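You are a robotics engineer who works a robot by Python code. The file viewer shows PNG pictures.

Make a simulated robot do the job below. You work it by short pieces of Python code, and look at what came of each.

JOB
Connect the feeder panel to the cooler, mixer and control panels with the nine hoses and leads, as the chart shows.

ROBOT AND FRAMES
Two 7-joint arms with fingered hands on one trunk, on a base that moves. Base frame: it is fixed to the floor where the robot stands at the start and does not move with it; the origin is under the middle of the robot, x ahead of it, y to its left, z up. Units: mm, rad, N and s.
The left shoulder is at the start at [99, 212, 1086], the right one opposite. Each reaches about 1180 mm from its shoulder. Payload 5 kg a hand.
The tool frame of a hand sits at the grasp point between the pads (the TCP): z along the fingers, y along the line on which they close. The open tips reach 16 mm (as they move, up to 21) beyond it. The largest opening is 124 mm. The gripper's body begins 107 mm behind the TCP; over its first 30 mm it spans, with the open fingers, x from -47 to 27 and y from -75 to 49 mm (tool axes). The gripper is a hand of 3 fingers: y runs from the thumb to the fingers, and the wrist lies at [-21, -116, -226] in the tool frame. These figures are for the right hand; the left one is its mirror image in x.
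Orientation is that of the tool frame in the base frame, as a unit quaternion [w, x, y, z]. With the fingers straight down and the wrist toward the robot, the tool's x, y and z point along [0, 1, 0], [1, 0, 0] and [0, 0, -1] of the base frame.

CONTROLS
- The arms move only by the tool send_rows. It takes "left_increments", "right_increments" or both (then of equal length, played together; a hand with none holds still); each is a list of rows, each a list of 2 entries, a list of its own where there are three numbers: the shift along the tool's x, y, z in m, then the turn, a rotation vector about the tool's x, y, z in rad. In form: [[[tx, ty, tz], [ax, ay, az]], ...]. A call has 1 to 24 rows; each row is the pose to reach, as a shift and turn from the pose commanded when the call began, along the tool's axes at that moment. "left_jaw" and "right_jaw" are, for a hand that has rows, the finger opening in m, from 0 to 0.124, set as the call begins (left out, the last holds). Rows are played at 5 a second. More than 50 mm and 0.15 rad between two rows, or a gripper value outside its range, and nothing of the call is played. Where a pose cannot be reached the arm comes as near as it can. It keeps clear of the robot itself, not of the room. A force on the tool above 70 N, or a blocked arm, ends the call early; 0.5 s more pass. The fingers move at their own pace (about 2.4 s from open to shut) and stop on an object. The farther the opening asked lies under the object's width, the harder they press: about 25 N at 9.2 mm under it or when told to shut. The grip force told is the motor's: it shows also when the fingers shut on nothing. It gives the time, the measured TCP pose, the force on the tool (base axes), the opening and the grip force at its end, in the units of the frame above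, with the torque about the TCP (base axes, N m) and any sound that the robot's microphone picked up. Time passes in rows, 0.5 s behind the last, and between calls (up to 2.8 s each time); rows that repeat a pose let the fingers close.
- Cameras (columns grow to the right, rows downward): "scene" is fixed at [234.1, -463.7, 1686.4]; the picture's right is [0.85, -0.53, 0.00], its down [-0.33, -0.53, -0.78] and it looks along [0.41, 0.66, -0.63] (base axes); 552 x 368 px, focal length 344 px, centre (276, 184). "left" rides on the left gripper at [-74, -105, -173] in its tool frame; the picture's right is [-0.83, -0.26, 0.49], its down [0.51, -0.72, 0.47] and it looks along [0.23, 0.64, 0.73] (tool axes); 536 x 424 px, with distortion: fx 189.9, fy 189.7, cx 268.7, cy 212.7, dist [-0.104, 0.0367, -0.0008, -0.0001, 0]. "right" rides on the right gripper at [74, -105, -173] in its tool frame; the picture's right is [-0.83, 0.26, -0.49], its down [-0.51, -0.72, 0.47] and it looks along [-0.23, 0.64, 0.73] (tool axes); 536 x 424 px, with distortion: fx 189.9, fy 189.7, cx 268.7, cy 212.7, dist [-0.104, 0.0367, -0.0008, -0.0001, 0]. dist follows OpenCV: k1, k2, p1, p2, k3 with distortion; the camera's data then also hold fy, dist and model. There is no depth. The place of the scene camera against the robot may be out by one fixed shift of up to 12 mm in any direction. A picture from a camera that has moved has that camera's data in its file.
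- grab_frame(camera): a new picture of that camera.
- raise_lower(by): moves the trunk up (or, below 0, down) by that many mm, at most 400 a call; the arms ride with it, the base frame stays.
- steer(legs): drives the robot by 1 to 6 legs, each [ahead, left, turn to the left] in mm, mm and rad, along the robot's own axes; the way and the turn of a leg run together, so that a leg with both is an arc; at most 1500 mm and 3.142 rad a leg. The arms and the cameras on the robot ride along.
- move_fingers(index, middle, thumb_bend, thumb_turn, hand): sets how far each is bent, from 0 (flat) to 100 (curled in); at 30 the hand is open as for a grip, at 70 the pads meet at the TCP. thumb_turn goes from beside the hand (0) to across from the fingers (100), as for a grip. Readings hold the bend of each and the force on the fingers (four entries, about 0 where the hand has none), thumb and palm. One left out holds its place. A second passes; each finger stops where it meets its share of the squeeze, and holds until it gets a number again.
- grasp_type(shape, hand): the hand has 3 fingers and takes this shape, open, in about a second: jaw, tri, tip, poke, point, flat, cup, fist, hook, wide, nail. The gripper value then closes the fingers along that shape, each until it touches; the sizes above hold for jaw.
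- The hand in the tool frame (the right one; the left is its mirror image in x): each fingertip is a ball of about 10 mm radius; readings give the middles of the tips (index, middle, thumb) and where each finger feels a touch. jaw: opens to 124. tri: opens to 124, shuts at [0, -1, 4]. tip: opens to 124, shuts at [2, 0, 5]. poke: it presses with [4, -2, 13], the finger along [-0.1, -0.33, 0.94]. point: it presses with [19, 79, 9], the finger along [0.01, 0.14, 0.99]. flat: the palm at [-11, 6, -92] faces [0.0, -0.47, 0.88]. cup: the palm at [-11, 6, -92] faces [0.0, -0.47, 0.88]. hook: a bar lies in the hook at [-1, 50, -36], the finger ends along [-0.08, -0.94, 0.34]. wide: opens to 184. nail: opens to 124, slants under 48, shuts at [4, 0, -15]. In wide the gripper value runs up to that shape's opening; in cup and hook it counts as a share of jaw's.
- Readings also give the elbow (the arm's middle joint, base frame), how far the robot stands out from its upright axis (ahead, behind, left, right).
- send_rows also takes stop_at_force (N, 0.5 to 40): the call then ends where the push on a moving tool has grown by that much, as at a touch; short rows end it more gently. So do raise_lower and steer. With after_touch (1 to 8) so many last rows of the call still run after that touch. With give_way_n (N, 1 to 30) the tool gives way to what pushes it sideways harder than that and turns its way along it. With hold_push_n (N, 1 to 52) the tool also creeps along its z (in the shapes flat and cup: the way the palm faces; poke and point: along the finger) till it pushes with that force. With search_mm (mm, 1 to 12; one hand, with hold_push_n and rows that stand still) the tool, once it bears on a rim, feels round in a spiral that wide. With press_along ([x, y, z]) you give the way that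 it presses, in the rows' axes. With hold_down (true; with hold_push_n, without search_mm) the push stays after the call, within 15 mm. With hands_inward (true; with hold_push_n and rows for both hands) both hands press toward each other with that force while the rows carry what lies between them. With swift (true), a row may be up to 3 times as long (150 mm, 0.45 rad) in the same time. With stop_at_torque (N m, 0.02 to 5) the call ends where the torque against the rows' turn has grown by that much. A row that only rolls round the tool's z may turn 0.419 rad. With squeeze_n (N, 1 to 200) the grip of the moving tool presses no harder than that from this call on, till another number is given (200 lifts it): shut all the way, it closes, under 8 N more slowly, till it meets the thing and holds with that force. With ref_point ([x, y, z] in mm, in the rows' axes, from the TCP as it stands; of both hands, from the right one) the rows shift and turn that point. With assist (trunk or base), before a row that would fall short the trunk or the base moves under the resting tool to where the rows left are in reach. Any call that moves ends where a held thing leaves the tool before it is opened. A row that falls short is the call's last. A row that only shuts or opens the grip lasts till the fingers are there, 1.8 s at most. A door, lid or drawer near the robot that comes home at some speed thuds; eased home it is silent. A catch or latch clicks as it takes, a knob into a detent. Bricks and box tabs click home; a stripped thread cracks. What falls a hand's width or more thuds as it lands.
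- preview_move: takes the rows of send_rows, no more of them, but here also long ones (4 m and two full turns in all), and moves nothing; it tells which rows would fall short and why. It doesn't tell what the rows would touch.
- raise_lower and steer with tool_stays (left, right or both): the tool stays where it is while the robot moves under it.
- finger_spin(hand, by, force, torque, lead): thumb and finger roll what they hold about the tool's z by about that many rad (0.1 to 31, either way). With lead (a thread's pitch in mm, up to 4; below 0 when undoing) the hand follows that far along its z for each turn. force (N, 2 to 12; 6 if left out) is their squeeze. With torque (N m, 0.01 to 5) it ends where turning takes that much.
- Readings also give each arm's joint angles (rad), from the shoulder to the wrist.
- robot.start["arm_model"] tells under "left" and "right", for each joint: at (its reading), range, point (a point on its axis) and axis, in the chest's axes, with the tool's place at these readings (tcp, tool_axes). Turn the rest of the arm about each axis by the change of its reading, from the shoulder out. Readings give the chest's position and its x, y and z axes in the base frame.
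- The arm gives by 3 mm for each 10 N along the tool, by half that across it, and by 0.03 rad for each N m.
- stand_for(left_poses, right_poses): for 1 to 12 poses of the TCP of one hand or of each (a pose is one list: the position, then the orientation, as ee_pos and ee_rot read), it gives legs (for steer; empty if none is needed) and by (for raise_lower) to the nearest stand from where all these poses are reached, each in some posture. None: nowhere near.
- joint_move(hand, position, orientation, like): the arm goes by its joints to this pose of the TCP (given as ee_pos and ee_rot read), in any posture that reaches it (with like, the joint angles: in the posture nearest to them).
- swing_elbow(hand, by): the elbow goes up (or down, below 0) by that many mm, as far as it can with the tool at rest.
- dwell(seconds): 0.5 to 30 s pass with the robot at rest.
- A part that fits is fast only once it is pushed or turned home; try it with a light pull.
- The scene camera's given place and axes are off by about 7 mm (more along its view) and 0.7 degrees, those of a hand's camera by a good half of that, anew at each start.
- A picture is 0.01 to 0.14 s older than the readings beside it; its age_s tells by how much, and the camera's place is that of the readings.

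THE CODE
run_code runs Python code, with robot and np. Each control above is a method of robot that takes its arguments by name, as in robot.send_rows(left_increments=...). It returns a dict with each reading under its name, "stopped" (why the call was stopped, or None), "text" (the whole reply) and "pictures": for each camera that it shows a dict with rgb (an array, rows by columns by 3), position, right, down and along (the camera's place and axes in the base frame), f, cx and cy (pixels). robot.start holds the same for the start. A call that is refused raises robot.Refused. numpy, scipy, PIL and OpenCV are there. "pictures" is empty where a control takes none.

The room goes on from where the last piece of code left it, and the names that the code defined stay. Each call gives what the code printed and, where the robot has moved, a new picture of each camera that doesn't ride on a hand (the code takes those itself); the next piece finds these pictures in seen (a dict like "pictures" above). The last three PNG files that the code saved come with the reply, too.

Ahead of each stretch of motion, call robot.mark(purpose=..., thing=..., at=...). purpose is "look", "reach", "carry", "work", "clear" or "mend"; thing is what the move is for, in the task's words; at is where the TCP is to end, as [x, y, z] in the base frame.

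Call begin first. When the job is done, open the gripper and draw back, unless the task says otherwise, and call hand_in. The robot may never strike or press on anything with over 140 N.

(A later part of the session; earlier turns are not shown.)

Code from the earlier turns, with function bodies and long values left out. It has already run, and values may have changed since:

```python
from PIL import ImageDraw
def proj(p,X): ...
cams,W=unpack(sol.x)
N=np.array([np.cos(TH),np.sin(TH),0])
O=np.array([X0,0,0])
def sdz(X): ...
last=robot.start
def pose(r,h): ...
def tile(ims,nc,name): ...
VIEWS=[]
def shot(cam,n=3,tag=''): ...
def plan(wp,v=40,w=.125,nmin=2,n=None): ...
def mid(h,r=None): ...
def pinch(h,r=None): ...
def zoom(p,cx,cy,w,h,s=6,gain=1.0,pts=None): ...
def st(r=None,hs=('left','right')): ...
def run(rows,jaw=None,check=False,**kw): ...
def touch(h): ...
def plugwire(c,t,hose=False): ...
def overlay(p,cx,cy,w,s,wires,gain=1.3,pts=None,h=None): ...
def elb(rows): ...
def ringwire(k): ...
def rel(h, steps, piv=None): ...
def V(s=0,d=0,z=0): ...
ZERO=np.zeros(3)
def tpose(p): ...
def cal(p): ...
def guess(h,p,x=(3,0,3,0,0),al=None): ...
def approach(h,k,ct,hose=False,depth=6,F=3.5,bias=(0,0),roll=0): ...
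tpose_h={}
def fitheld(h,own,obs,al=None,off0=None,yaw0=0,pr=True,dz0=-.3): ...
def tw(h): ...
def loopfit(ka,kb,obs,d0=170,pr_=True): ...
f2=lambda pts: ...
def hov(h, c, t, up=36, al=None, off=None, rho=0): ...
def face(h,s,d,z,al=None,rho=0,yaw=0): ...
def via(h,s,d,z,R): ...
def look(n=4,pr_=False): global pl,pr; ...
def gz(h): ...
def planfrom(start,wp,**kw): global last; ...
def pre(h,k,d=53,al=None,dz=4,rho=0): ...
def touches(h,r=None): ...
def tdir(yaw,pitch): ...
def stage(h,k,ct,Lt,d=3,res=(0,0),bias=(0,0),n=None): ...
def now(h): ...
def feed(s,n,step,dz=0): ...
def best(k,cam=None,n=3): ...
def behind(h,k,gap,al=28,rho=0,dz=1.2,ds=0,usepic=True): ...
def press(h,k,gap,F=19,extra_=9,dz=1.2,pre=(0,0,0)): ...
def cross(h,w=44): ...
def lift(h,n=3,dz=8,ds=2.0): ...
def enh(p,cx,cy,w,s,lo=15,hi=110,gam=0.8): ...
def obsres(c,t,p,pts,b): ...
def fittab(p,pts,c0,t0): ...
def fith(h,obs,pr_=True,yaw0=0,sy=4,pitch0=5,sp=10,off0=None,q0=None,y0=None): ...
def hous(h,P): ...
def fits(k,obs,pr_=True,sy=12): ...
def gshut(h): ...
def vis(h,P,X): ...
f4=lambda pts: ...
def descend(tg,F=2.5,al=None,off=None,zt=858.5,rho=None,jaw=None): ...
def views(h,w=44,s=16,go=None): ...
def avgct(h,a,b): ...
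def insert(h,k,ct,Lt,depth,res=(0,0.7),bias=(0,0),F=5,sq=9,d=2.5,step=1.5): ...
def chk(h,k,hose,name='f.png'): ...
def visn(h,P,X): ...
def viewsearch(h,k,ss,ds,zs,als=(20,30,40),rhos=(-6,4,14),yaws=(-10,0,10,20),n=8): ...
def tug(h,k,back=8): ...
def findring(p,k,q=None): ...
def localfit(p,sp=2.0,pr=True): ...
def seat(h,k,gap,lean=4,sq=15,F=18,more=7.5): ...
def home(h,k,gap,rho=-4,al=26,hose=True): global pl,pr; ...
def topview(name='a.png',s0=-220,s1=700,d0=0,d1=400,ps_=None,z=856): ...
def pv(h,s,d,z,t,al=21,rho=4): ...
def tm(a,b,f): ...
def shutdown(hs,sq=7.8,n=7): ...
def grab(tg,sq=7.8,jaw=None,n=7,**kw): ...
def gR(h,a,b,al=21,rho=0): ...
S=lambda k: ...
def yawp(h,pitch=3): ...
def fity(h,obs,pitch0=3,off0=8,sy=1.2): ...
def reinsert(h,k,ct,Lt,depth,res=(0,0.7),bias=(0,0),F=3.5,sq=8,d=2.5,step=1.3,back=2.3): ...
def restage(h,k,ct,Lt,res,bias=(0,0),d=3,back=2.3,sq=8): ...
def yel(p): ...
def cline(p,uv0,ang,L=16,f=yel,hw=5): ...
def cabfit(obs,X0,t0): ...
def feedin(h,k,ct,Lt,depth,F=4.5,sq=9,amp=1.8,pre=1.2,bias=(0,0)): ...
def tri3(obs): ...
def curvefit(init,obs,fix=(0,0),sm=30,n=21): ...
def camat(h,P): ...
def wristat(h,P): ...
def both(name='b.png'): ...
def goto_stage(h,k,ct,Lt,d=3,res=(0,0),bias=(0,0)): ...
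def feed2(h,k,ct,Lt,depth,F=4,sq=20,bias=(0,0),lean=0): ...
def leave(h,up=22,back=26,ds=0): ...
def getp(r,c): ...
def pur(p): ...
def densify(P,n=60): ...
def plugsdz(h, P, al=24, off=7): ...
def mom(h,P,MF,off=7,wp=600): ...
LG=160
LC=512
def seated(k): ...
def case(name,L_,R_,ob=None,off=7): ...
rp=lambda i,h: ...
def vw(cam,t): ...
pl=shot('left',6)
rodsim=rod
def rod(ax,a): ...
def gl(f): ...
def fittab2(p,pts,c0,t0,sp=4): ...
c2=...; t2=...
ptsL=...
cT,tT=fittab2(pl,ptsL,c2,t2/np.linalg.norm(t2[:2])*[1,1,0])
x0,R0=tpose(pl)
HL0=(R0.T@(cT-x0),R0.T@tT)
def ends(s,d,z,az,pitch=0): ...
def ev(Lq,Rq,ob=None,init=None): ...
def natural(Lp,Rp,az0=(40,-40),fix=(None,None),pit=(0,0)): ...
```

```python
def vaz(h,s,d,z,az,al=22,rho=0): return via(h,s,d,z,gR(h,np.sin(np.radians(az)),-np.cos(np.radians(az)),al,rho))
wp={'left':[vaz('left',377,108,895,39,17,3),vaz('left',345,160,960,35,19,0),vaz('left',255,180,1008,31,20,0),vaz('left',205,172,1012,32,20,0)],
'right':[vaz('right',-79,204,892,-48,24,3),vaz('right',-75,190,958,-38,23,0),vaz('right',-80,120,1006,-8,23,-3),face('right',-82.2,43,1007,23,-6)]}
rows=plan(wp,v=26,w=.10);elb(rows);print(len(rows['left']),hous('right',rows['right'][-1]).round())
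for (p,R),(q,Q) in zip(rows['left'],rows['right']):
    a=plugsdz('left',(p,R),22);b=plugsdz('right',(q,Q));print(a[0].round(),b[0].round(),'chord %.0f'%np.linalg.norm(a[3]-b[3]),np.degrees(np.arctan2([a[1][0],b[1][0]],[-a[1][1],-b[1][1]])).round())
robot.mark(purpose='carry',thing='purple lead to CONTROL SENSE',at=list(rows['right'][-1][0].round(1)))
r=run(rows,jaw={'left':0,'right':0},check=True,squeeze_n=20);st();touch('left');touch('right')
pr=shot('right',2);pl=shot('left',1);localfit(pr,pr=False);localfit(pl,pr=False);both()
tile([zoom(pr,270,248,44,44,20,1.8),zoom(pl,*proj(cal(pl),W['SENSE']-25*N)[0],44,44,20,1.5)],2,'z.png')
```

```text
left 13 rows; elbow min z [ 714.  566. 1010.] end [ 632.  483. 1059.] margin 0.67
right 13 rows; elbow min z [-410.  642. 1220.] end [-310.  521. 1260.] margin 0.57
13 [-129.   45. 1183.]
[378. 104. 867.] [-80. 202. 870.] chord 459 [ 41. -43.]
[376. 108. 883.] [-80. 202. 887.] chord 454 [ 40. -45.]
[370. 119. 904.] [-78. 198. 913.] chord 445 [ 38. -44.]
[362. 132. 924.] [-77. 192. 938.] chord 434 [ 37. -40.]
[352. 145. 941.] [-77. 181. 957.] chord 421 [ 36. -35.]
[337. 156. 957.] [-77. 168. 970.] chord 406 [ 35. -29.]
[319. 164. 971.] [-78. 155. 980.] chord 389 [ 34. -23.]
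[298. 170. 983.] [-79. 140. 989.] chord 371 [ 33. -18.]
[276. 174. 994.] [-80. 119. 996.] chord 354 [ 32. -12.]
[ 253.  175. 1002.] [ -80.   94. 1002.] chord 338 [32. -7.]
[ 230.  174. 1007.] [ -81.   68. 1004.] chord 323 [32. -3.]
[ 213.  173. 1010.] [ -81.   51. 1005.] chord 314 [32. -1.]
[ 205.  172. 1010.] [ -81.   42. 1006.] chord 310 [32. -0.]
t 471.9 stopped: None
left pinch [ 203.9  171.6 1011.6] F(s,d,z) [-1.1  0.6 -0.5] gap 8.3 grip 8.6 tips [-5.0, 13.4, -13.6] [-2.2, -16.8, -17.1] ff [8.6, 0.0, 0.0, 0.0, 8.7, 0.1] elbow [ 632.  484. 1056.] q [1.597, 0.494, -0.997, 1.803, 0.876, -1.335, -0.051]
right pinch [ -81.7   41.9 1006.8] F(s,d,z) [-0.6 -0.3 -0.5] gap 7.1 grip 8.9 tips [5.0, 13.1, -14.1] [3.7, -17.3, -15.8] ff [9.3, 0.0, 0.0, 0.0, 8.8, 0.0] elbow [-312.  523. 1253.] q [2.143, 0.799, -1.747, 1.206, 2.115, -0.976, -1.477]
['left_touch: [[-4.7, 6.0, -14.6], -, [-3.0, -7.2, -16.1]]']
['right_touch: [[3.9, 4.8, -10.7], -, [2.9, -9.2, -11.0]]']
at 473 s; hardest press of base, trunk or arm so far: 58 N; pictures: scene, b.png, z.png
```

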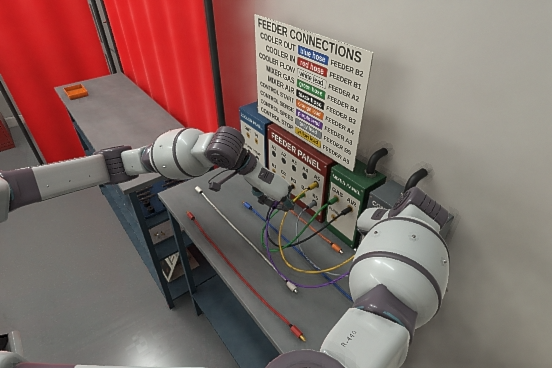

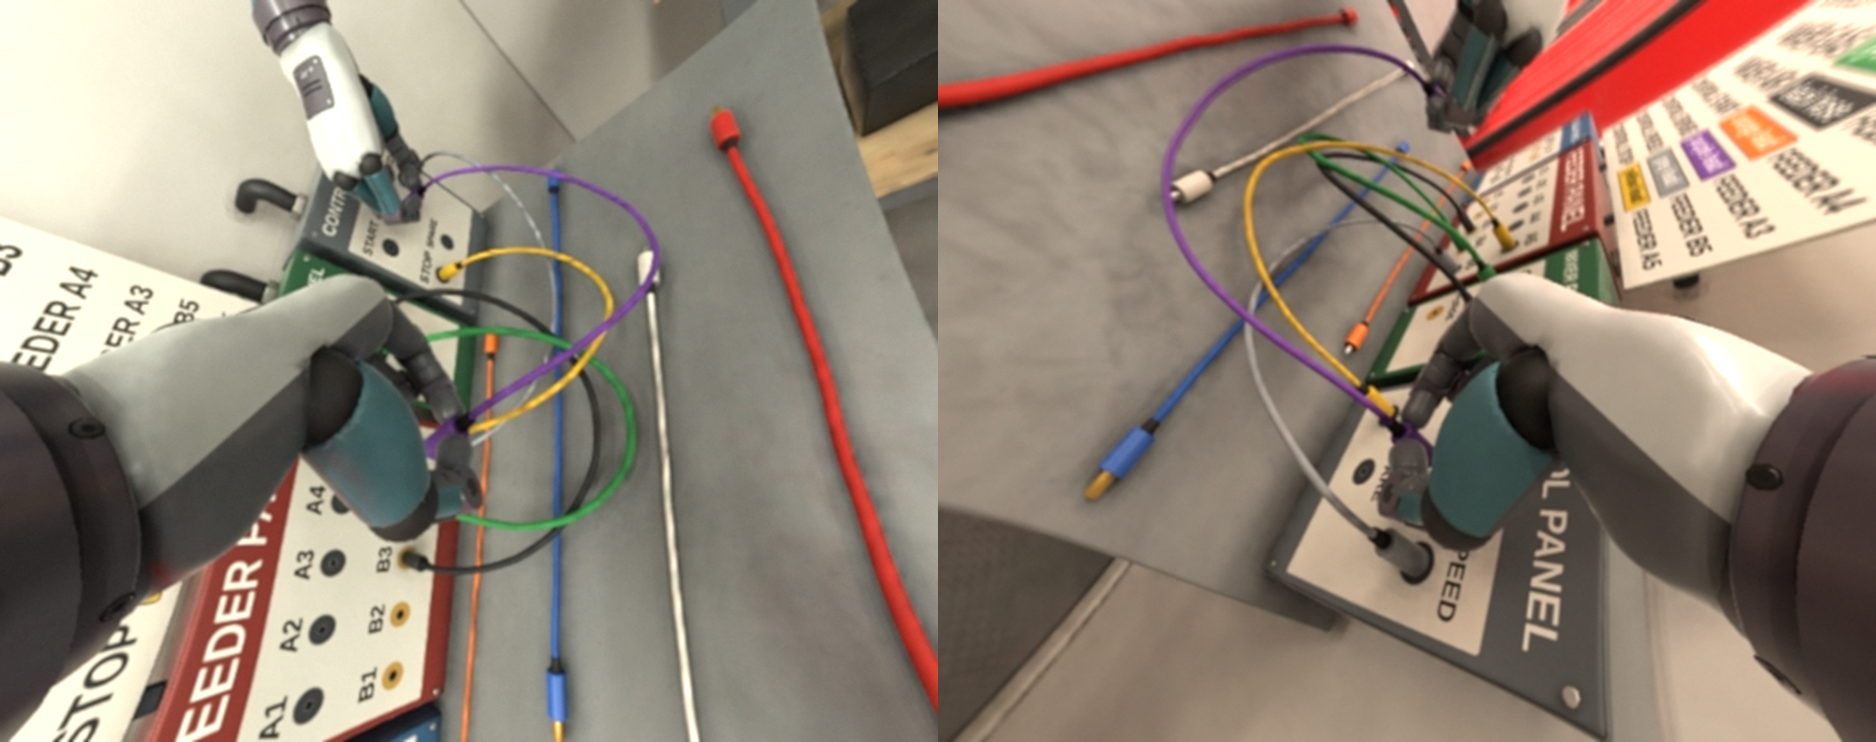

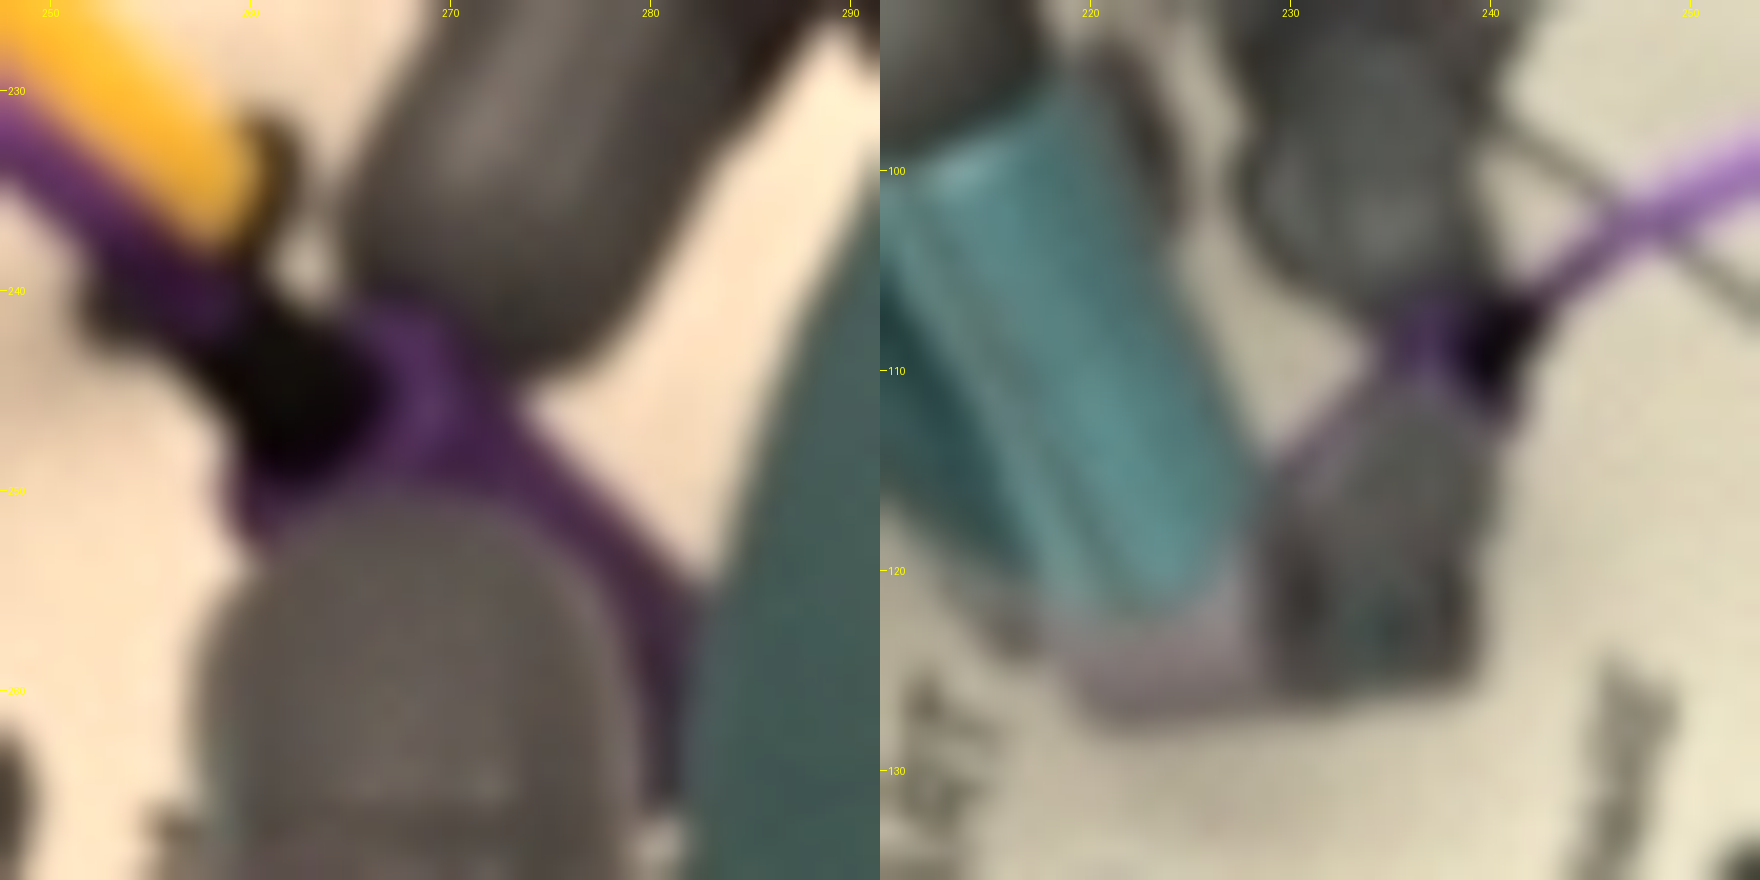

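```python
pR=[('edge',(275.5,247.5)),('edge',(281.5,253.75)),('R',(267.5,240.15)),('R',(258.5,250)),('R',(259.4,252.5)),('F',(280.5,266.25)),(-25,(257.9,240.6))]
pL=[(-25,(242,107)),('R',(237.5,106.1)),('edge',(231.5,112.25)),('R',(241.1,112.75))]
ct1=fity('right',[(pr,pR)],0,7)
ct=fity('right',[(pr,pR),(pl,pL)],0,7)
tile([overlay(pr,270,250,44,14,plugwire(*ct)+ringwire('SENSE'),1.8),overlay(pl,232,114,44,14,plugwire(*ct)+ringwire('SENSE'),1.5),zoom(VIEWS[299],270,250,44,44,14,2.0)],3,'z.png');print(len(pr['socks']),len(pl['socks']))
x,R=tpose(pr);print(sdz(x+R@mid('right')))
```

```text
yaw prior 0.9
right pitch,yaw,off,dy,dz [-0.61  0.21  8.7   0.04 -1.2 ] bias [0.04 0.01] cost 1.7 
  tip(27) [-80.56   6.06 999.75] +- [0.68 0.85 1.  ] dir(s,z) deg [ 0.05 -1.52] tool c,t [-1.67 -2.13 -7.2 ] [-0.91  0.    0.42]
yaw prior 0.9
right pitch,yaw,off,dy,dz [-0.62  0.17  8.57 -0.04 -1.11] bias [ 0.05  0.02  0.03 -0.11] cost 2.4 
  tip(27) [-80.66   6.19 999.86] +- [0.63 0.65 0.86] dir(s,z) deg [ 0.01 -1.52] tool c,t [-1.59 -2.23 -7.35] [-0.91  0.    0.42]
4 10
[ -80.07   41.63 1005.2 ]
at 473 s; hardest press of base, trunk or arm so far: 58 N; pictures: z.png
```

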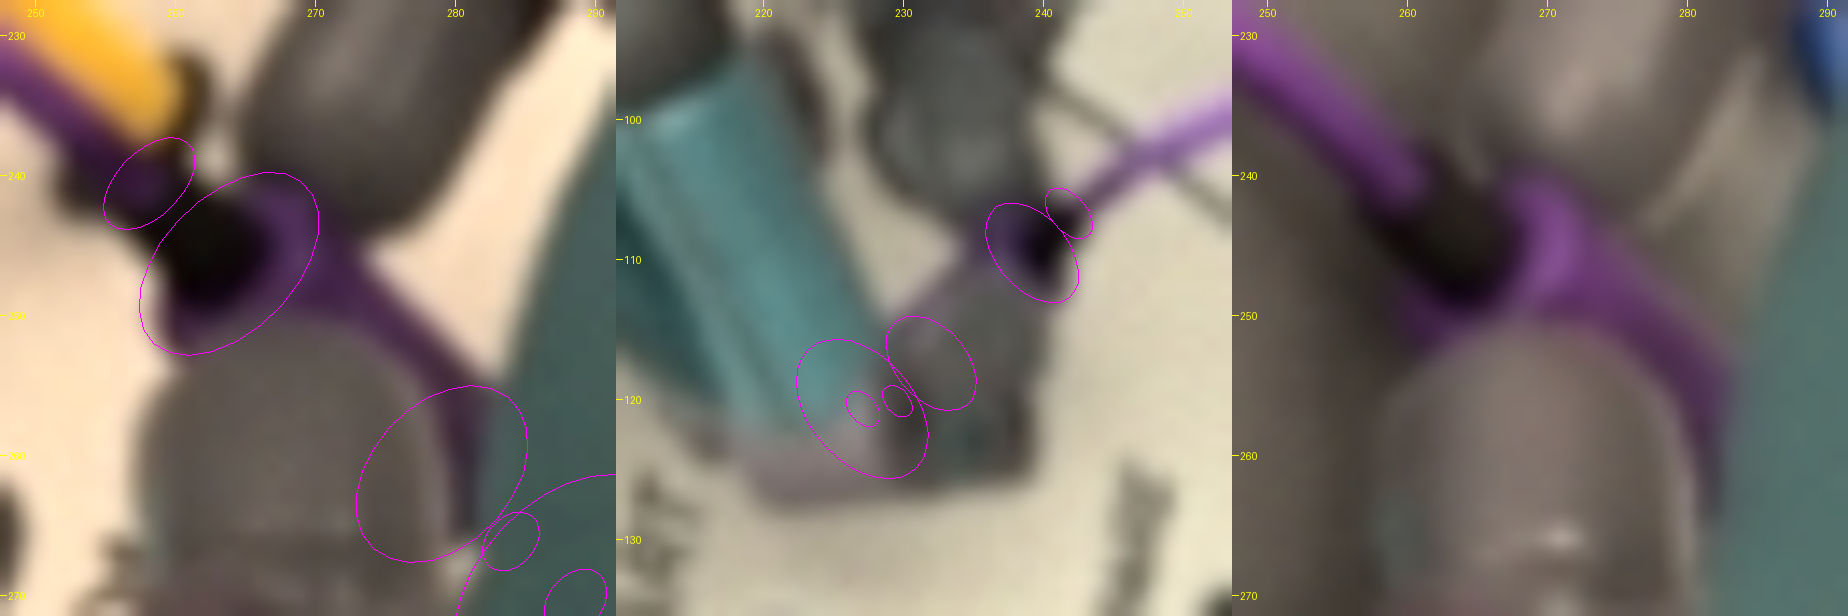

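```python
NMAX=2
def look(n=4,pr_=False):
    global pl,pr
    n=min(n,NMAX)
    pl=shot('left',n);pr=shot('right',n);localfit(pl,pr=pr_);localfit(pr,pr=pr_)
    for p in (pl,pr):
        x,R=tpose(p);print(p['cam'],len(p['socks']),'sockets; pinch pic',sdz(x+R@mid(p['cam'])).round(1),'read',sdz(pinch(p['cam'])).round(1))
print(tpose_h.keys(), sdz(tpose_h['right'][0]), sdz(tpose(pr)[0]))
goto_stage('right','SENSE',ct,25.5,3.2,res=(0,-1.0));touch('right');touch('left')
tile([overlay(pr,270,250,44,14,plugwire(*now('right'))+ringwire('SENSE'),1.8),zoom(pr,270,250,44,44,14,1.8),overlay(pl,230,116,44,14,plugwire(*now('right'))+ringwire('SENSE'),1.5)],3,'z.png')
```

```text
dict_keys(['right', 'left']) [-79.19  31.76 993.01] [-79.19  31.76 993.01]
right shift [-1.6 -4.5  2.4] turn 0.5
t 473.4 stopped: None
right pinch [ -80.9   38.6 1007.6] F(s,d,z) [ 0.6 -0.4  0.3] gap 7.1 grip 9.1 tips [5.0, 13.1, -14.1] [3.7, -17.3, -15.8] ff [8.2, 0.1, 0.1, 0.0, 7.8, 0.0] elbow [-308.  521. 1252.] q [2.14, 0.792, -1.742, 1.19, 2.114, -0.983, -1.492]
left 9 sockets; pinch pic [ 205.3  170.9 1010.6] read [ 204.1  171.5 1011.5]
right 6 sockets; pinch pic [ -80.8   37.5 1007. ] read [ -80.9   38.6 1007.6]
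tip [ -81.3    3.6 1001.9] socket [ -82.2    0.  1002.3] [ 0.1 -1.2]
['right_touch: [[4.2, 5.4, -11.0], -, [4.1, -9.1, -11.0]]']
['left_touch: [[-4.6, 6.6, -15.3], -, [-2.5, -8.0, -16.4]]']
at 474 s; hardest press of base, trunk or arm so far: 58 N; pictures: scene, z.png
```

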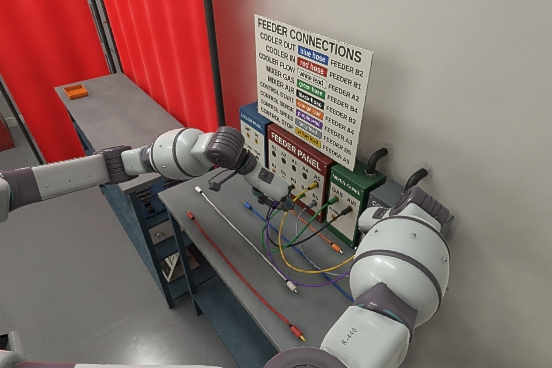

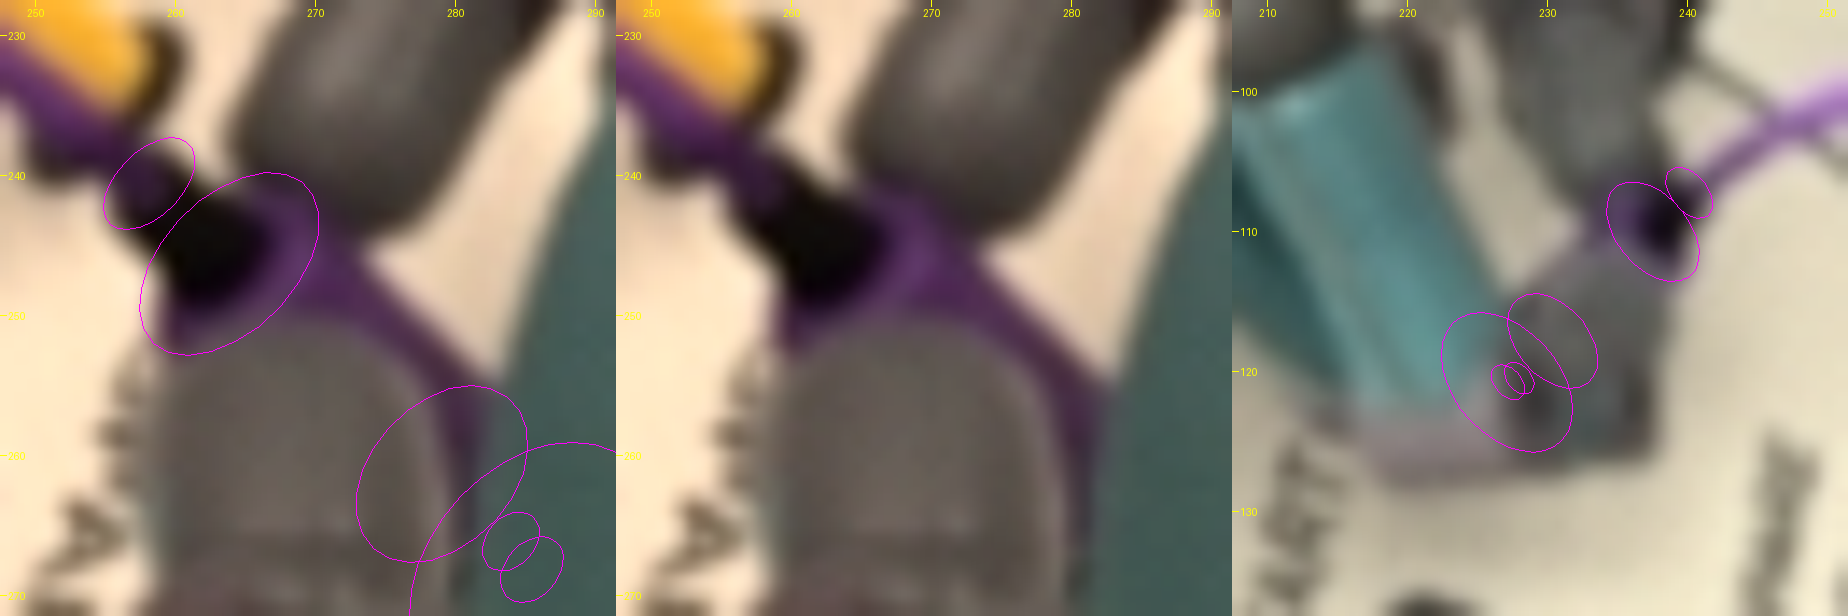

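```python
r=feed2('right','SENSE',now('right'),25.5,7,F=4,sq=20);touch('left')
tile([overlay(pr,270,250,44,14,plugwire(*now('right'))+ringwire('SENSE'),1.8),zoom(pr,270,250,44,44,14,1.8),overlay(pl,230,116,44,14,plugwire(*now('right'))+ringwire('SENSE'),1.5)],3,'z.png')
```

```text
tip [ -81.3    3.6 1001.9] shift [-0.9  0.   0.5]
housing [-129.   32. 1185.]
>> stopped in row 5 (right hand): the force on the tool changed by as much as was asked; the commanded pose now lies on the row's line, as far along as the tool got
t 475.6 stopped: stopped in row 5 (right hand): the force on the tool changed by as much as was asked; the commanded pose now lies on the row's line, as far along as the tool got
right pinch [ -83.4   34.2 1009.4] F(s,d,z) [-0.2 -0.4 -0.1] gap 7.8 grip 13.8 tips [5.0, 13.1, -14.1] [3.9, -17.9, -16.8] ff [11.6, 0.1, 0.1, 0.0, 11.6, 0.1] elbow [-308.  516. 1253.] q [2.136, 0.785, -1.733, 1.173, 2.114, -0.99, -1.501]
['right_touch: [[4.1, 5.4, -10.0], -, [2.8, -8.7, -11.3]]']
[[-76.2, 31.7, 1003.7], [-90.0, 31.0, 1006.9]]
left 9 sockets; pinch pic [ 205.3  170.9 1010.5] read [ 204.1  171.5 1011.5]
right 5 sockets; pinch pic [ -82.8   33.8 1008.2] read [ -83.4   34.2 1009.4]
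tip if unslipped [ -83.1   -0.5 1002.7]
['left_touch: [[-5.6, 6.5, -14.8], -, [-3.7, -7.5, -15.7]]']
at 476 s; hardest press of base, trunk or arm so far: 58 N; pictures: scene, z.png
```

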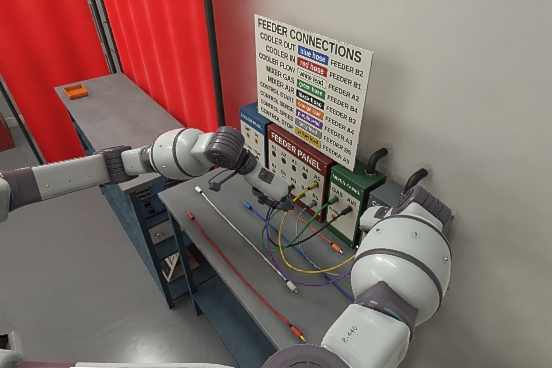

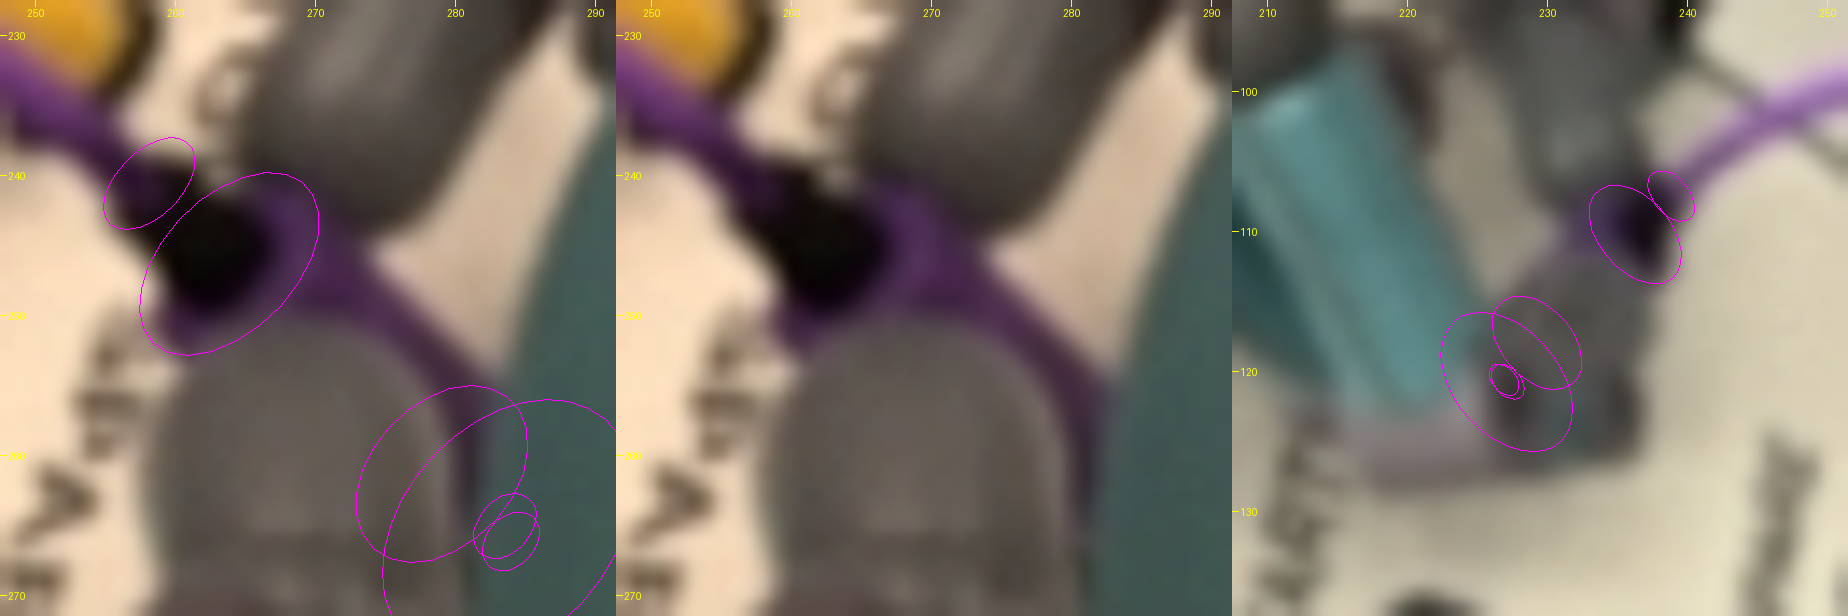

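```python
def nudge(h,steps,sq=20,**kw):
    r=run({h:rel(h,[(V(*q),ZERO) for q in steps])},jaw={h:0},squeeze_n=sq,**kw);st(hs=[h]);touch(h)
    mf=r.get(h+'_mean force');print('mean F',None if mf is None else sdz(O+np.array(mf)).round(1),'torque',sdz(O+np.array(r[h+'_wrist_torque'])).round(3));return r
r=nudge('right',[(.7,0,-.3),(.7,-1,-.3),(.7,-2,-.3),(.7,-2,-.3),(.7,-2,-.3)])
look(2);c,t=now('right');print(sdz(c+25.5*t).round(1))
tile([overlay(pr,270,250,44,14,plugwire(*now('right'))+ringwire('SENSE'),1.8),zoom(pr,270,250,44,44,14,1.8),overlay(pl,230,116,44,14,plugwire(*now('right'))+ringwire('SENSE'),1.5)],3,'z.png')
```

```text
t 477.0 stopped: None
right pinch [ -83.8   33.4 1008.6] F(s,d,z) [-0.3  1.7 -1.2] gap 7.8 grip 9.3 tips [5.0, 13.1, -14.1] [3.9, -17.9, -16.8] ff [7.8, 0.0, 0.1, 0.0, 7.7, 0.1] elbow [-304.  517. 1253.] q [2.135, 0.78, -1.731, 1.166, 2.114, -0.991, -1.503]
['right_touch: [[3.4, 5.2, -9.7], -, [2.9, -9.3, -9.7]]']
mean F [ 0.2  1.3 -0.5] torque [-0.03 -0.01  0.  ]
left 9 sockets; pinch pic [ 205.2  171.  1010.7] read [ 204.   171.7 1011.6]
right 5 sockets; pinch pic [ -82.3   32.6 1008.4] read [ -83.8   33.4 1008.6]
[ -82.6   -1.7 1002.9]
at 477 s; hardest press of base, trunk or arm so far: 58 N; pictures: scene, z.png
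```

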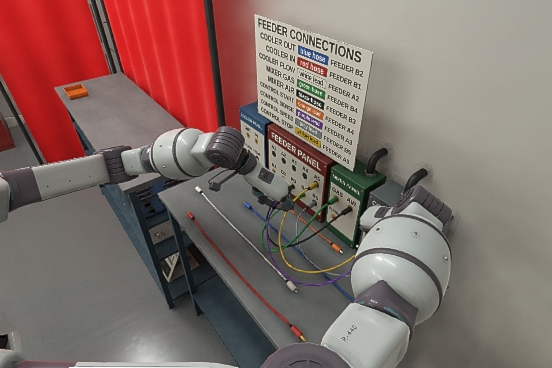

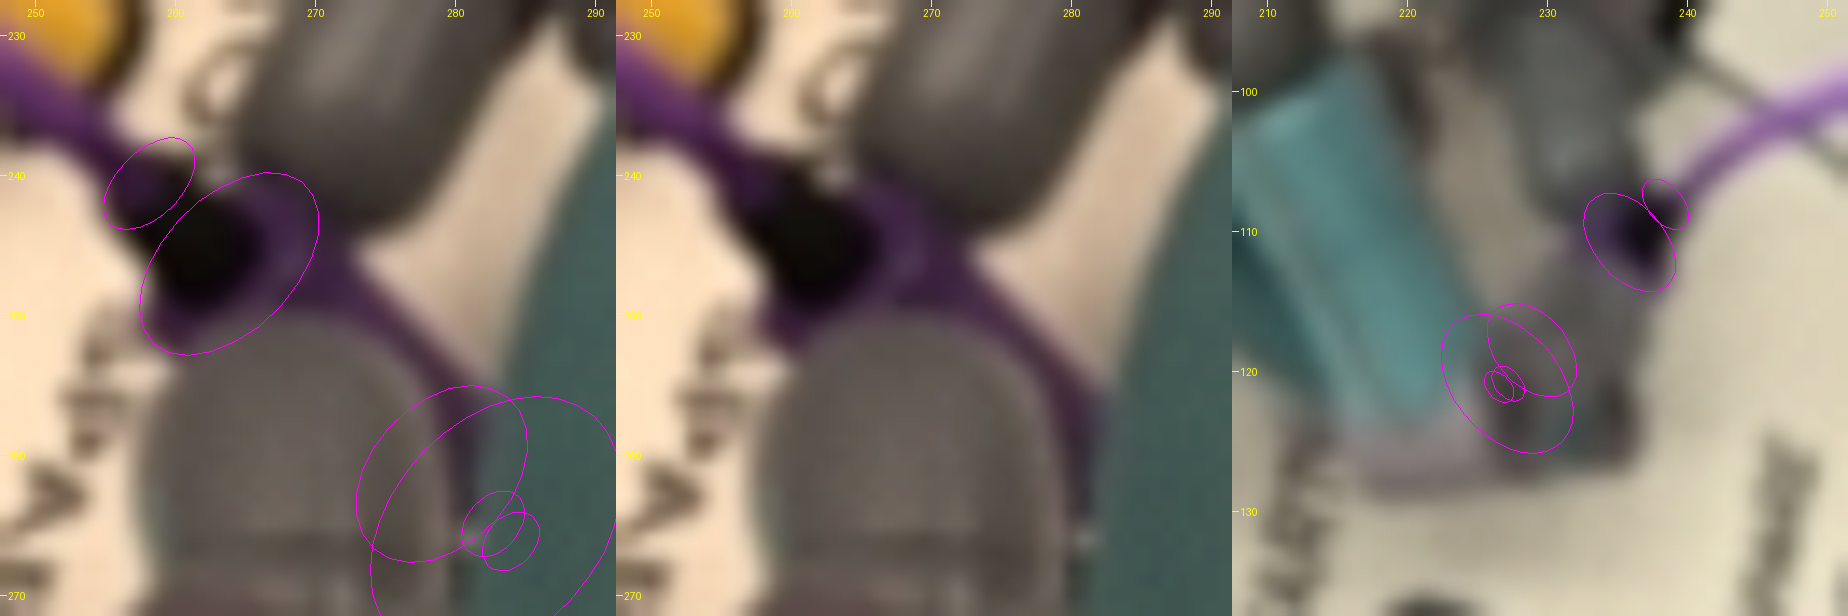

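```python
ims=[]
for cam,t,k in (('left',344.6,'A5'),('left',346.6,'A5'),('left',348.8,'A5'),('right',283.2,'STOP'),('right',290.1,'STOP'),('right',292.6,'STOP')):
    v=vw(cam,t)[0]
    if 'socks' not in v: localfit(v,pr=False)
    ws=[]
    for dep in (0,4):
        c=W[k]-N*(25.5-dep);ws+=plugwire(c,N)[1:2]
    im=overlay(v,257 if cam=='left' else 270,250,44,14,ws+ringwire(k),1.5);ImageDraw.Draw(im).text((150,590),'t=%.1f F=%s'%(t,sdz(O+np.array(v['read'][cam+'_wrist_force'])).round(1)),fill=(255,255,0));ims.append(im)
    x,R=tpose(v);print(t,sdz(x+R@mid(cam,v['read'])).round(1),sdz(O+np.array(v['read'][cam+'_wrist_force'])).round(1))
tile(ims,3,'z1.png')
pr=shot('right',8);localfit(pr,pr=False)
ws=[plugwire(W['SENSE']-N*(25.5-dep),N)[1] for dep in (0,4)]
tile([overlay(pr,270,250,44,20,ws+ringwire('SENSE'),2.0),zoom(pr,270,250,44,44,20,2.3)],2,'z.png')
```

```text
344.6 [ 211.1   36.8 1004.9] [0.2 0.5 0.5]
346.6 [ 209.2   30.1 1005.8] [ 0.9 -0.8 -0.2]
348.8 [ 208.3   24.8 1006.9] [ 2.7 16.   0. ]
283.2 [-26.   30.2 923.6] [ 0.3  0.5 -0.2]
290.1 [-25.9  21.2 923.1] [ 0.1  2.7 -1.8]
292.6 [-25.1  17.8 924.2] [-1.4  0.3 -1.4]
at 477 s; hardest press of base, trunk or arm so far: 58 N; pictures: z1.png, z.png
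```

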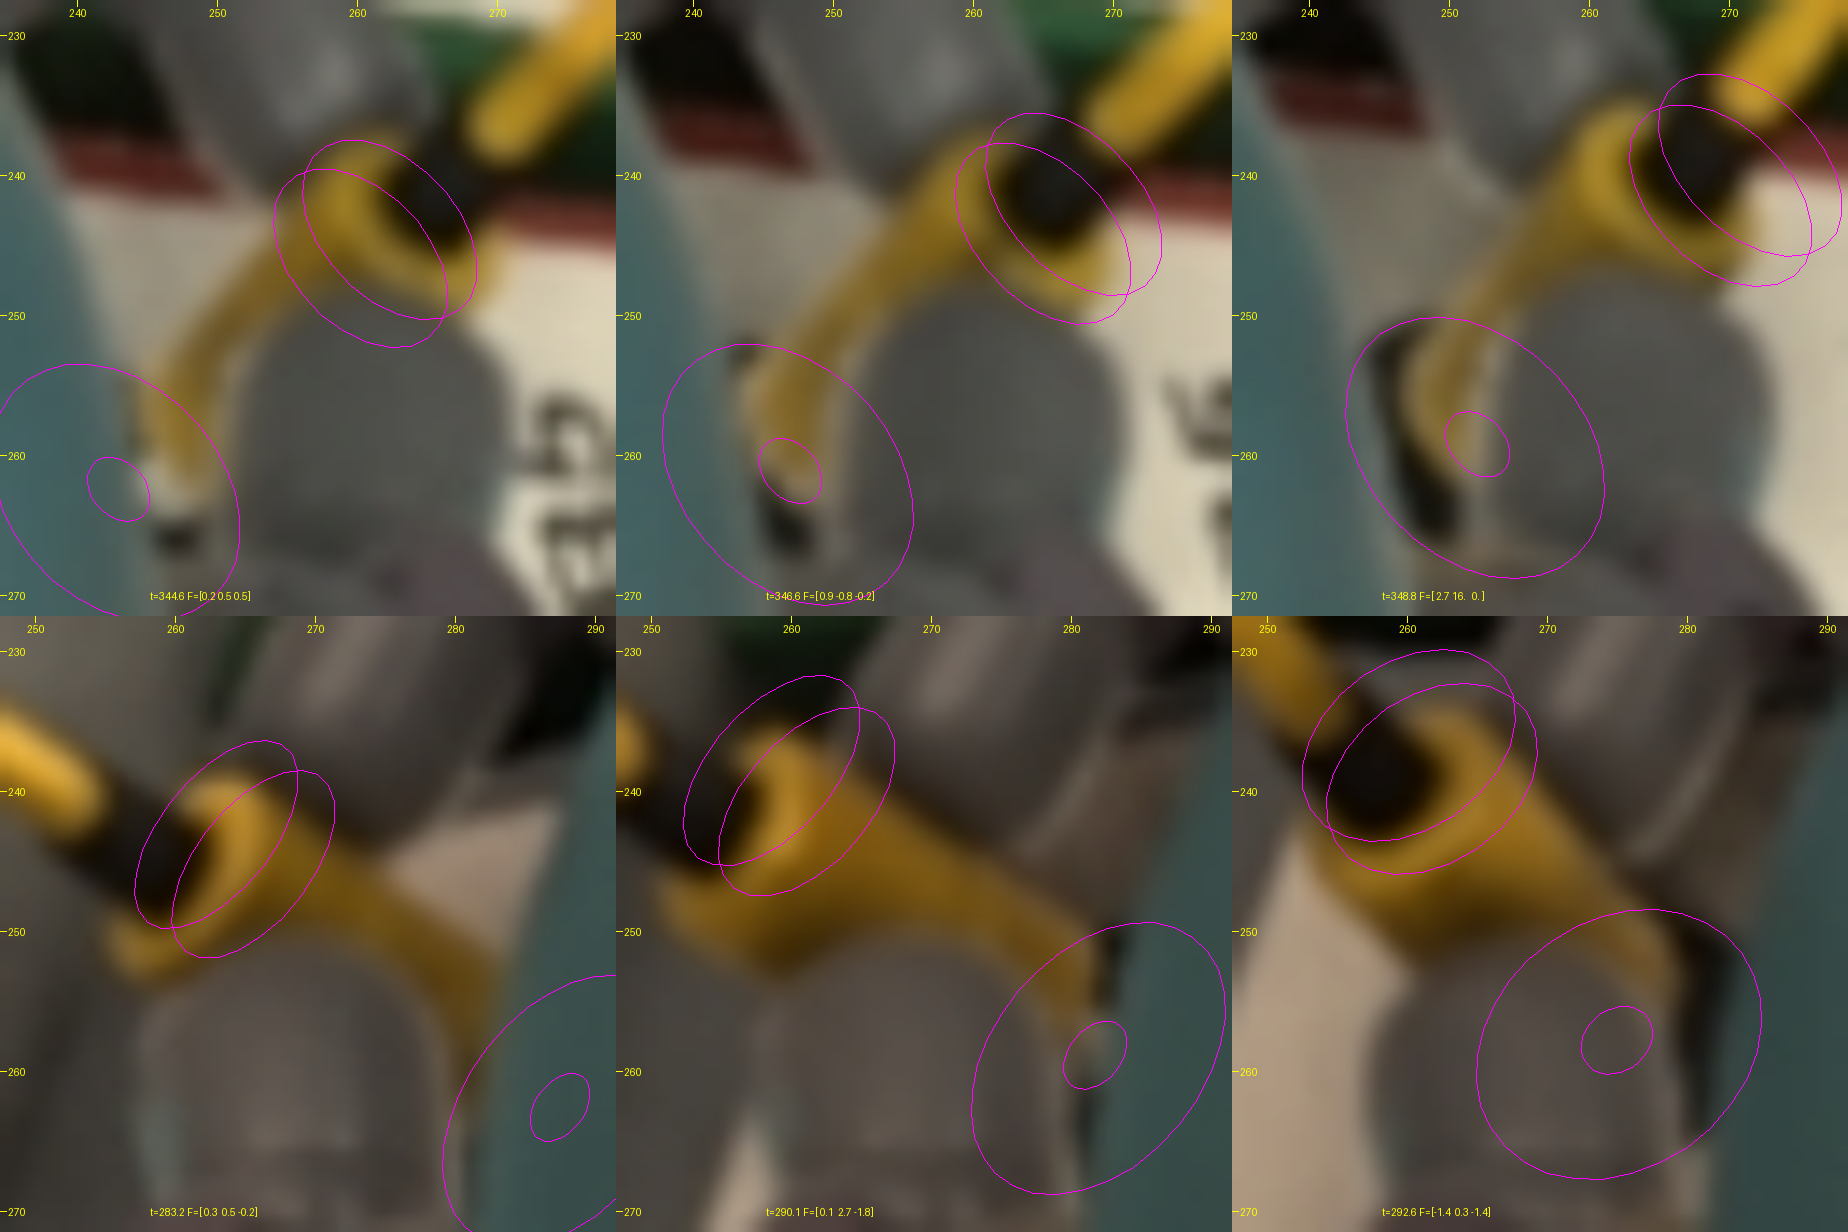

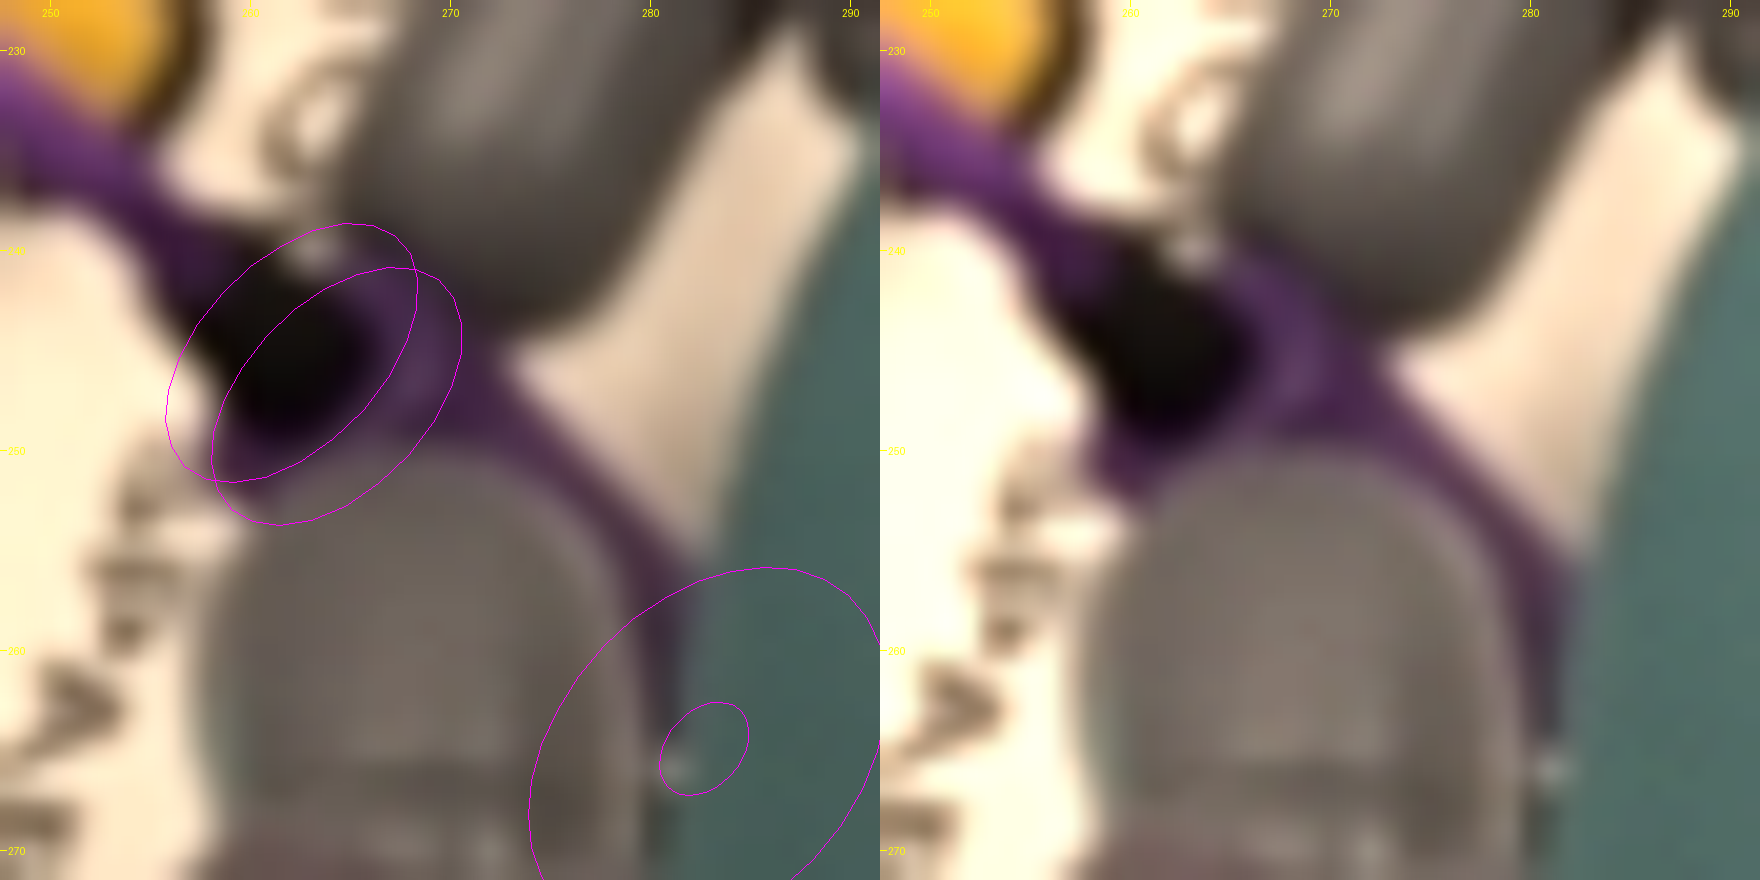

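```python
r=nudge('right',[(.2,-.7,-.2),(.3,-1.4,-.4),(.3,-1.4,-.4),(.3,-1.4,-.4)])
NMAX=4;look(4);c,t=now('right');print(sdz(c+25.5*t).round(1))
ws=[plugwire(W['SENSE']-N*(25.5-dep),N)[1] for dep in (0,4)]
tile([overlay(pr,270,250,44,14,ws+ringwire('SENSE'),2.0),zoom(pr,270,250,44,44,14,2.3),overlay(pl,230,116,44,14,ws+ringwire('SENSE'),1.5)],3,'z.png')
```

```text
t 478.0 stopped: None
right pinch [ -82.7   32.4 1009.5] F(s,d,z) [0.  3.2 0.8] gap 7.6 grip 19.9 tips [5.0, 13.1, -14.1] [3.9, -17.9, -16.8] ff [15.4, 0.1, 0.1, 0.0, 15.9, 0.0] elbow [-304.  513. 1252.] q [2.131, 0.777, -1.73, 1.161, 2.114, -0.991, -1.504]
['right_touch: [[2.1, 5.2, -7.8], -, [1.2, -8.6, -7.8]]']
mean F [-0.2  3.  -0.3] torque [-0.07 -0.02 -0.01]
left 9 sockets; pinch pic [ 205.   171.1 1010.7] read [ 204.   171.9 1011.8]
right 5 sockets; pinch pic [ -82.8   30.7 1007.9] read [ -82.7   32.4 1009.5]
[ -83.2   -3.6 1002.4]
at 479 s; hardest press of base, trunk or arm so far: 58 N; pictures: scene, z.png
```

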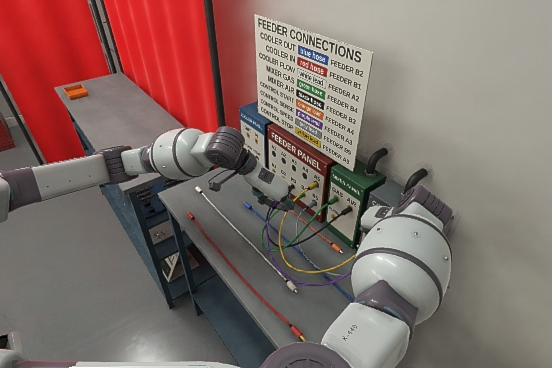

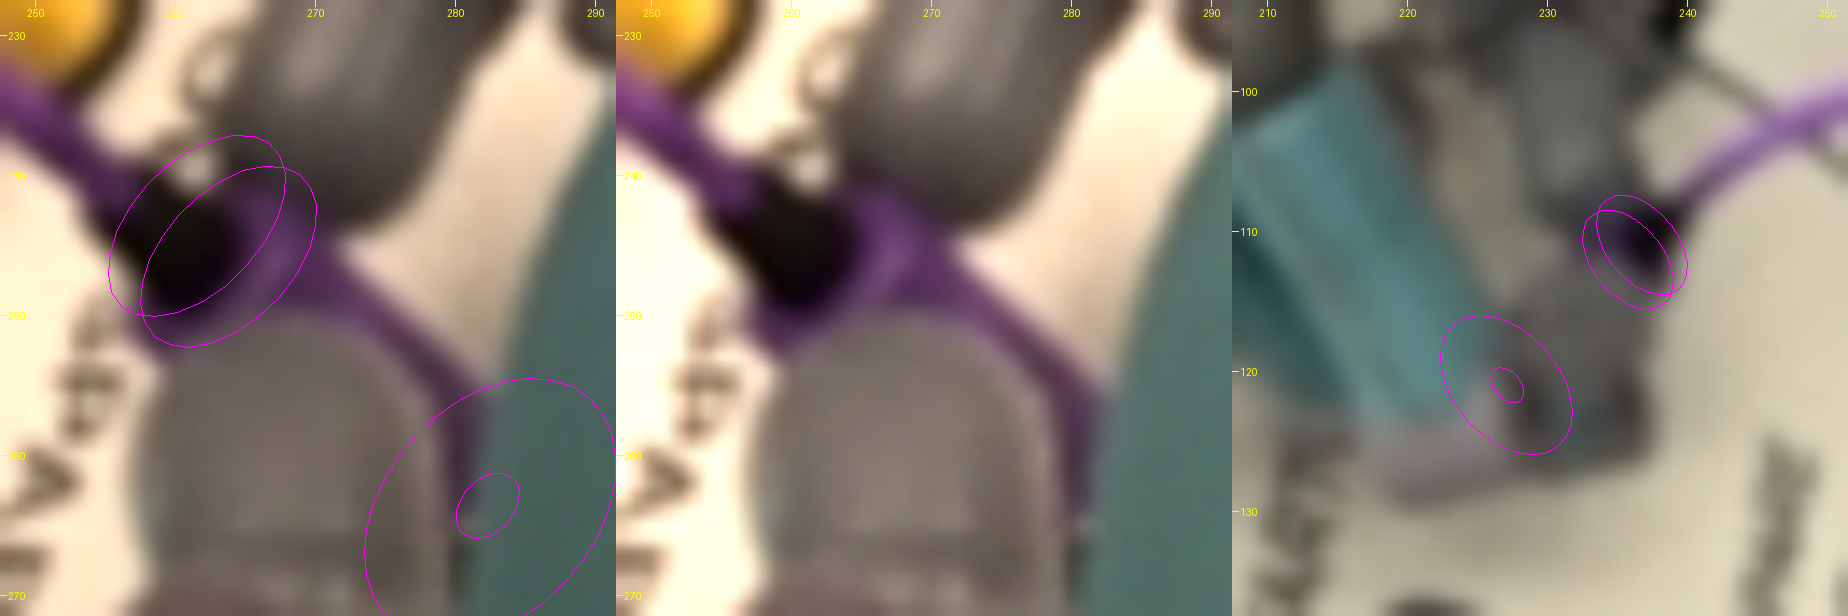

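```python
NMAX=16;look(14);NMAX=4
tile([zoom(pr,270,252,40,40,24,2.2),zoom(pl,232,114,28,28,34,1.9)],2,'z.png')
for p in (pl,pr): print([ (k if isinstance(k,str) else k[0]) for k in p['socks']])
```

```text
left 9 sockets; pinch pic [ 205.   171.1 1010.7] read [ 204.   171.9 1011.8]
right 5 sockets; pinch pic [ -82.8   30.7 1007.9] read [ -82.7   32.4 1009.5]
['A1', 'A2', 'A3', 'B1', 'B2', 'SPARE', 'A4', 'B3', 'START']
['A2', 'A3', 'PURGE', 'SPARE', 'SPEED']
at 479 s; hardest press of base, trunk or arm so far: 58 N; pictures: z.png
```

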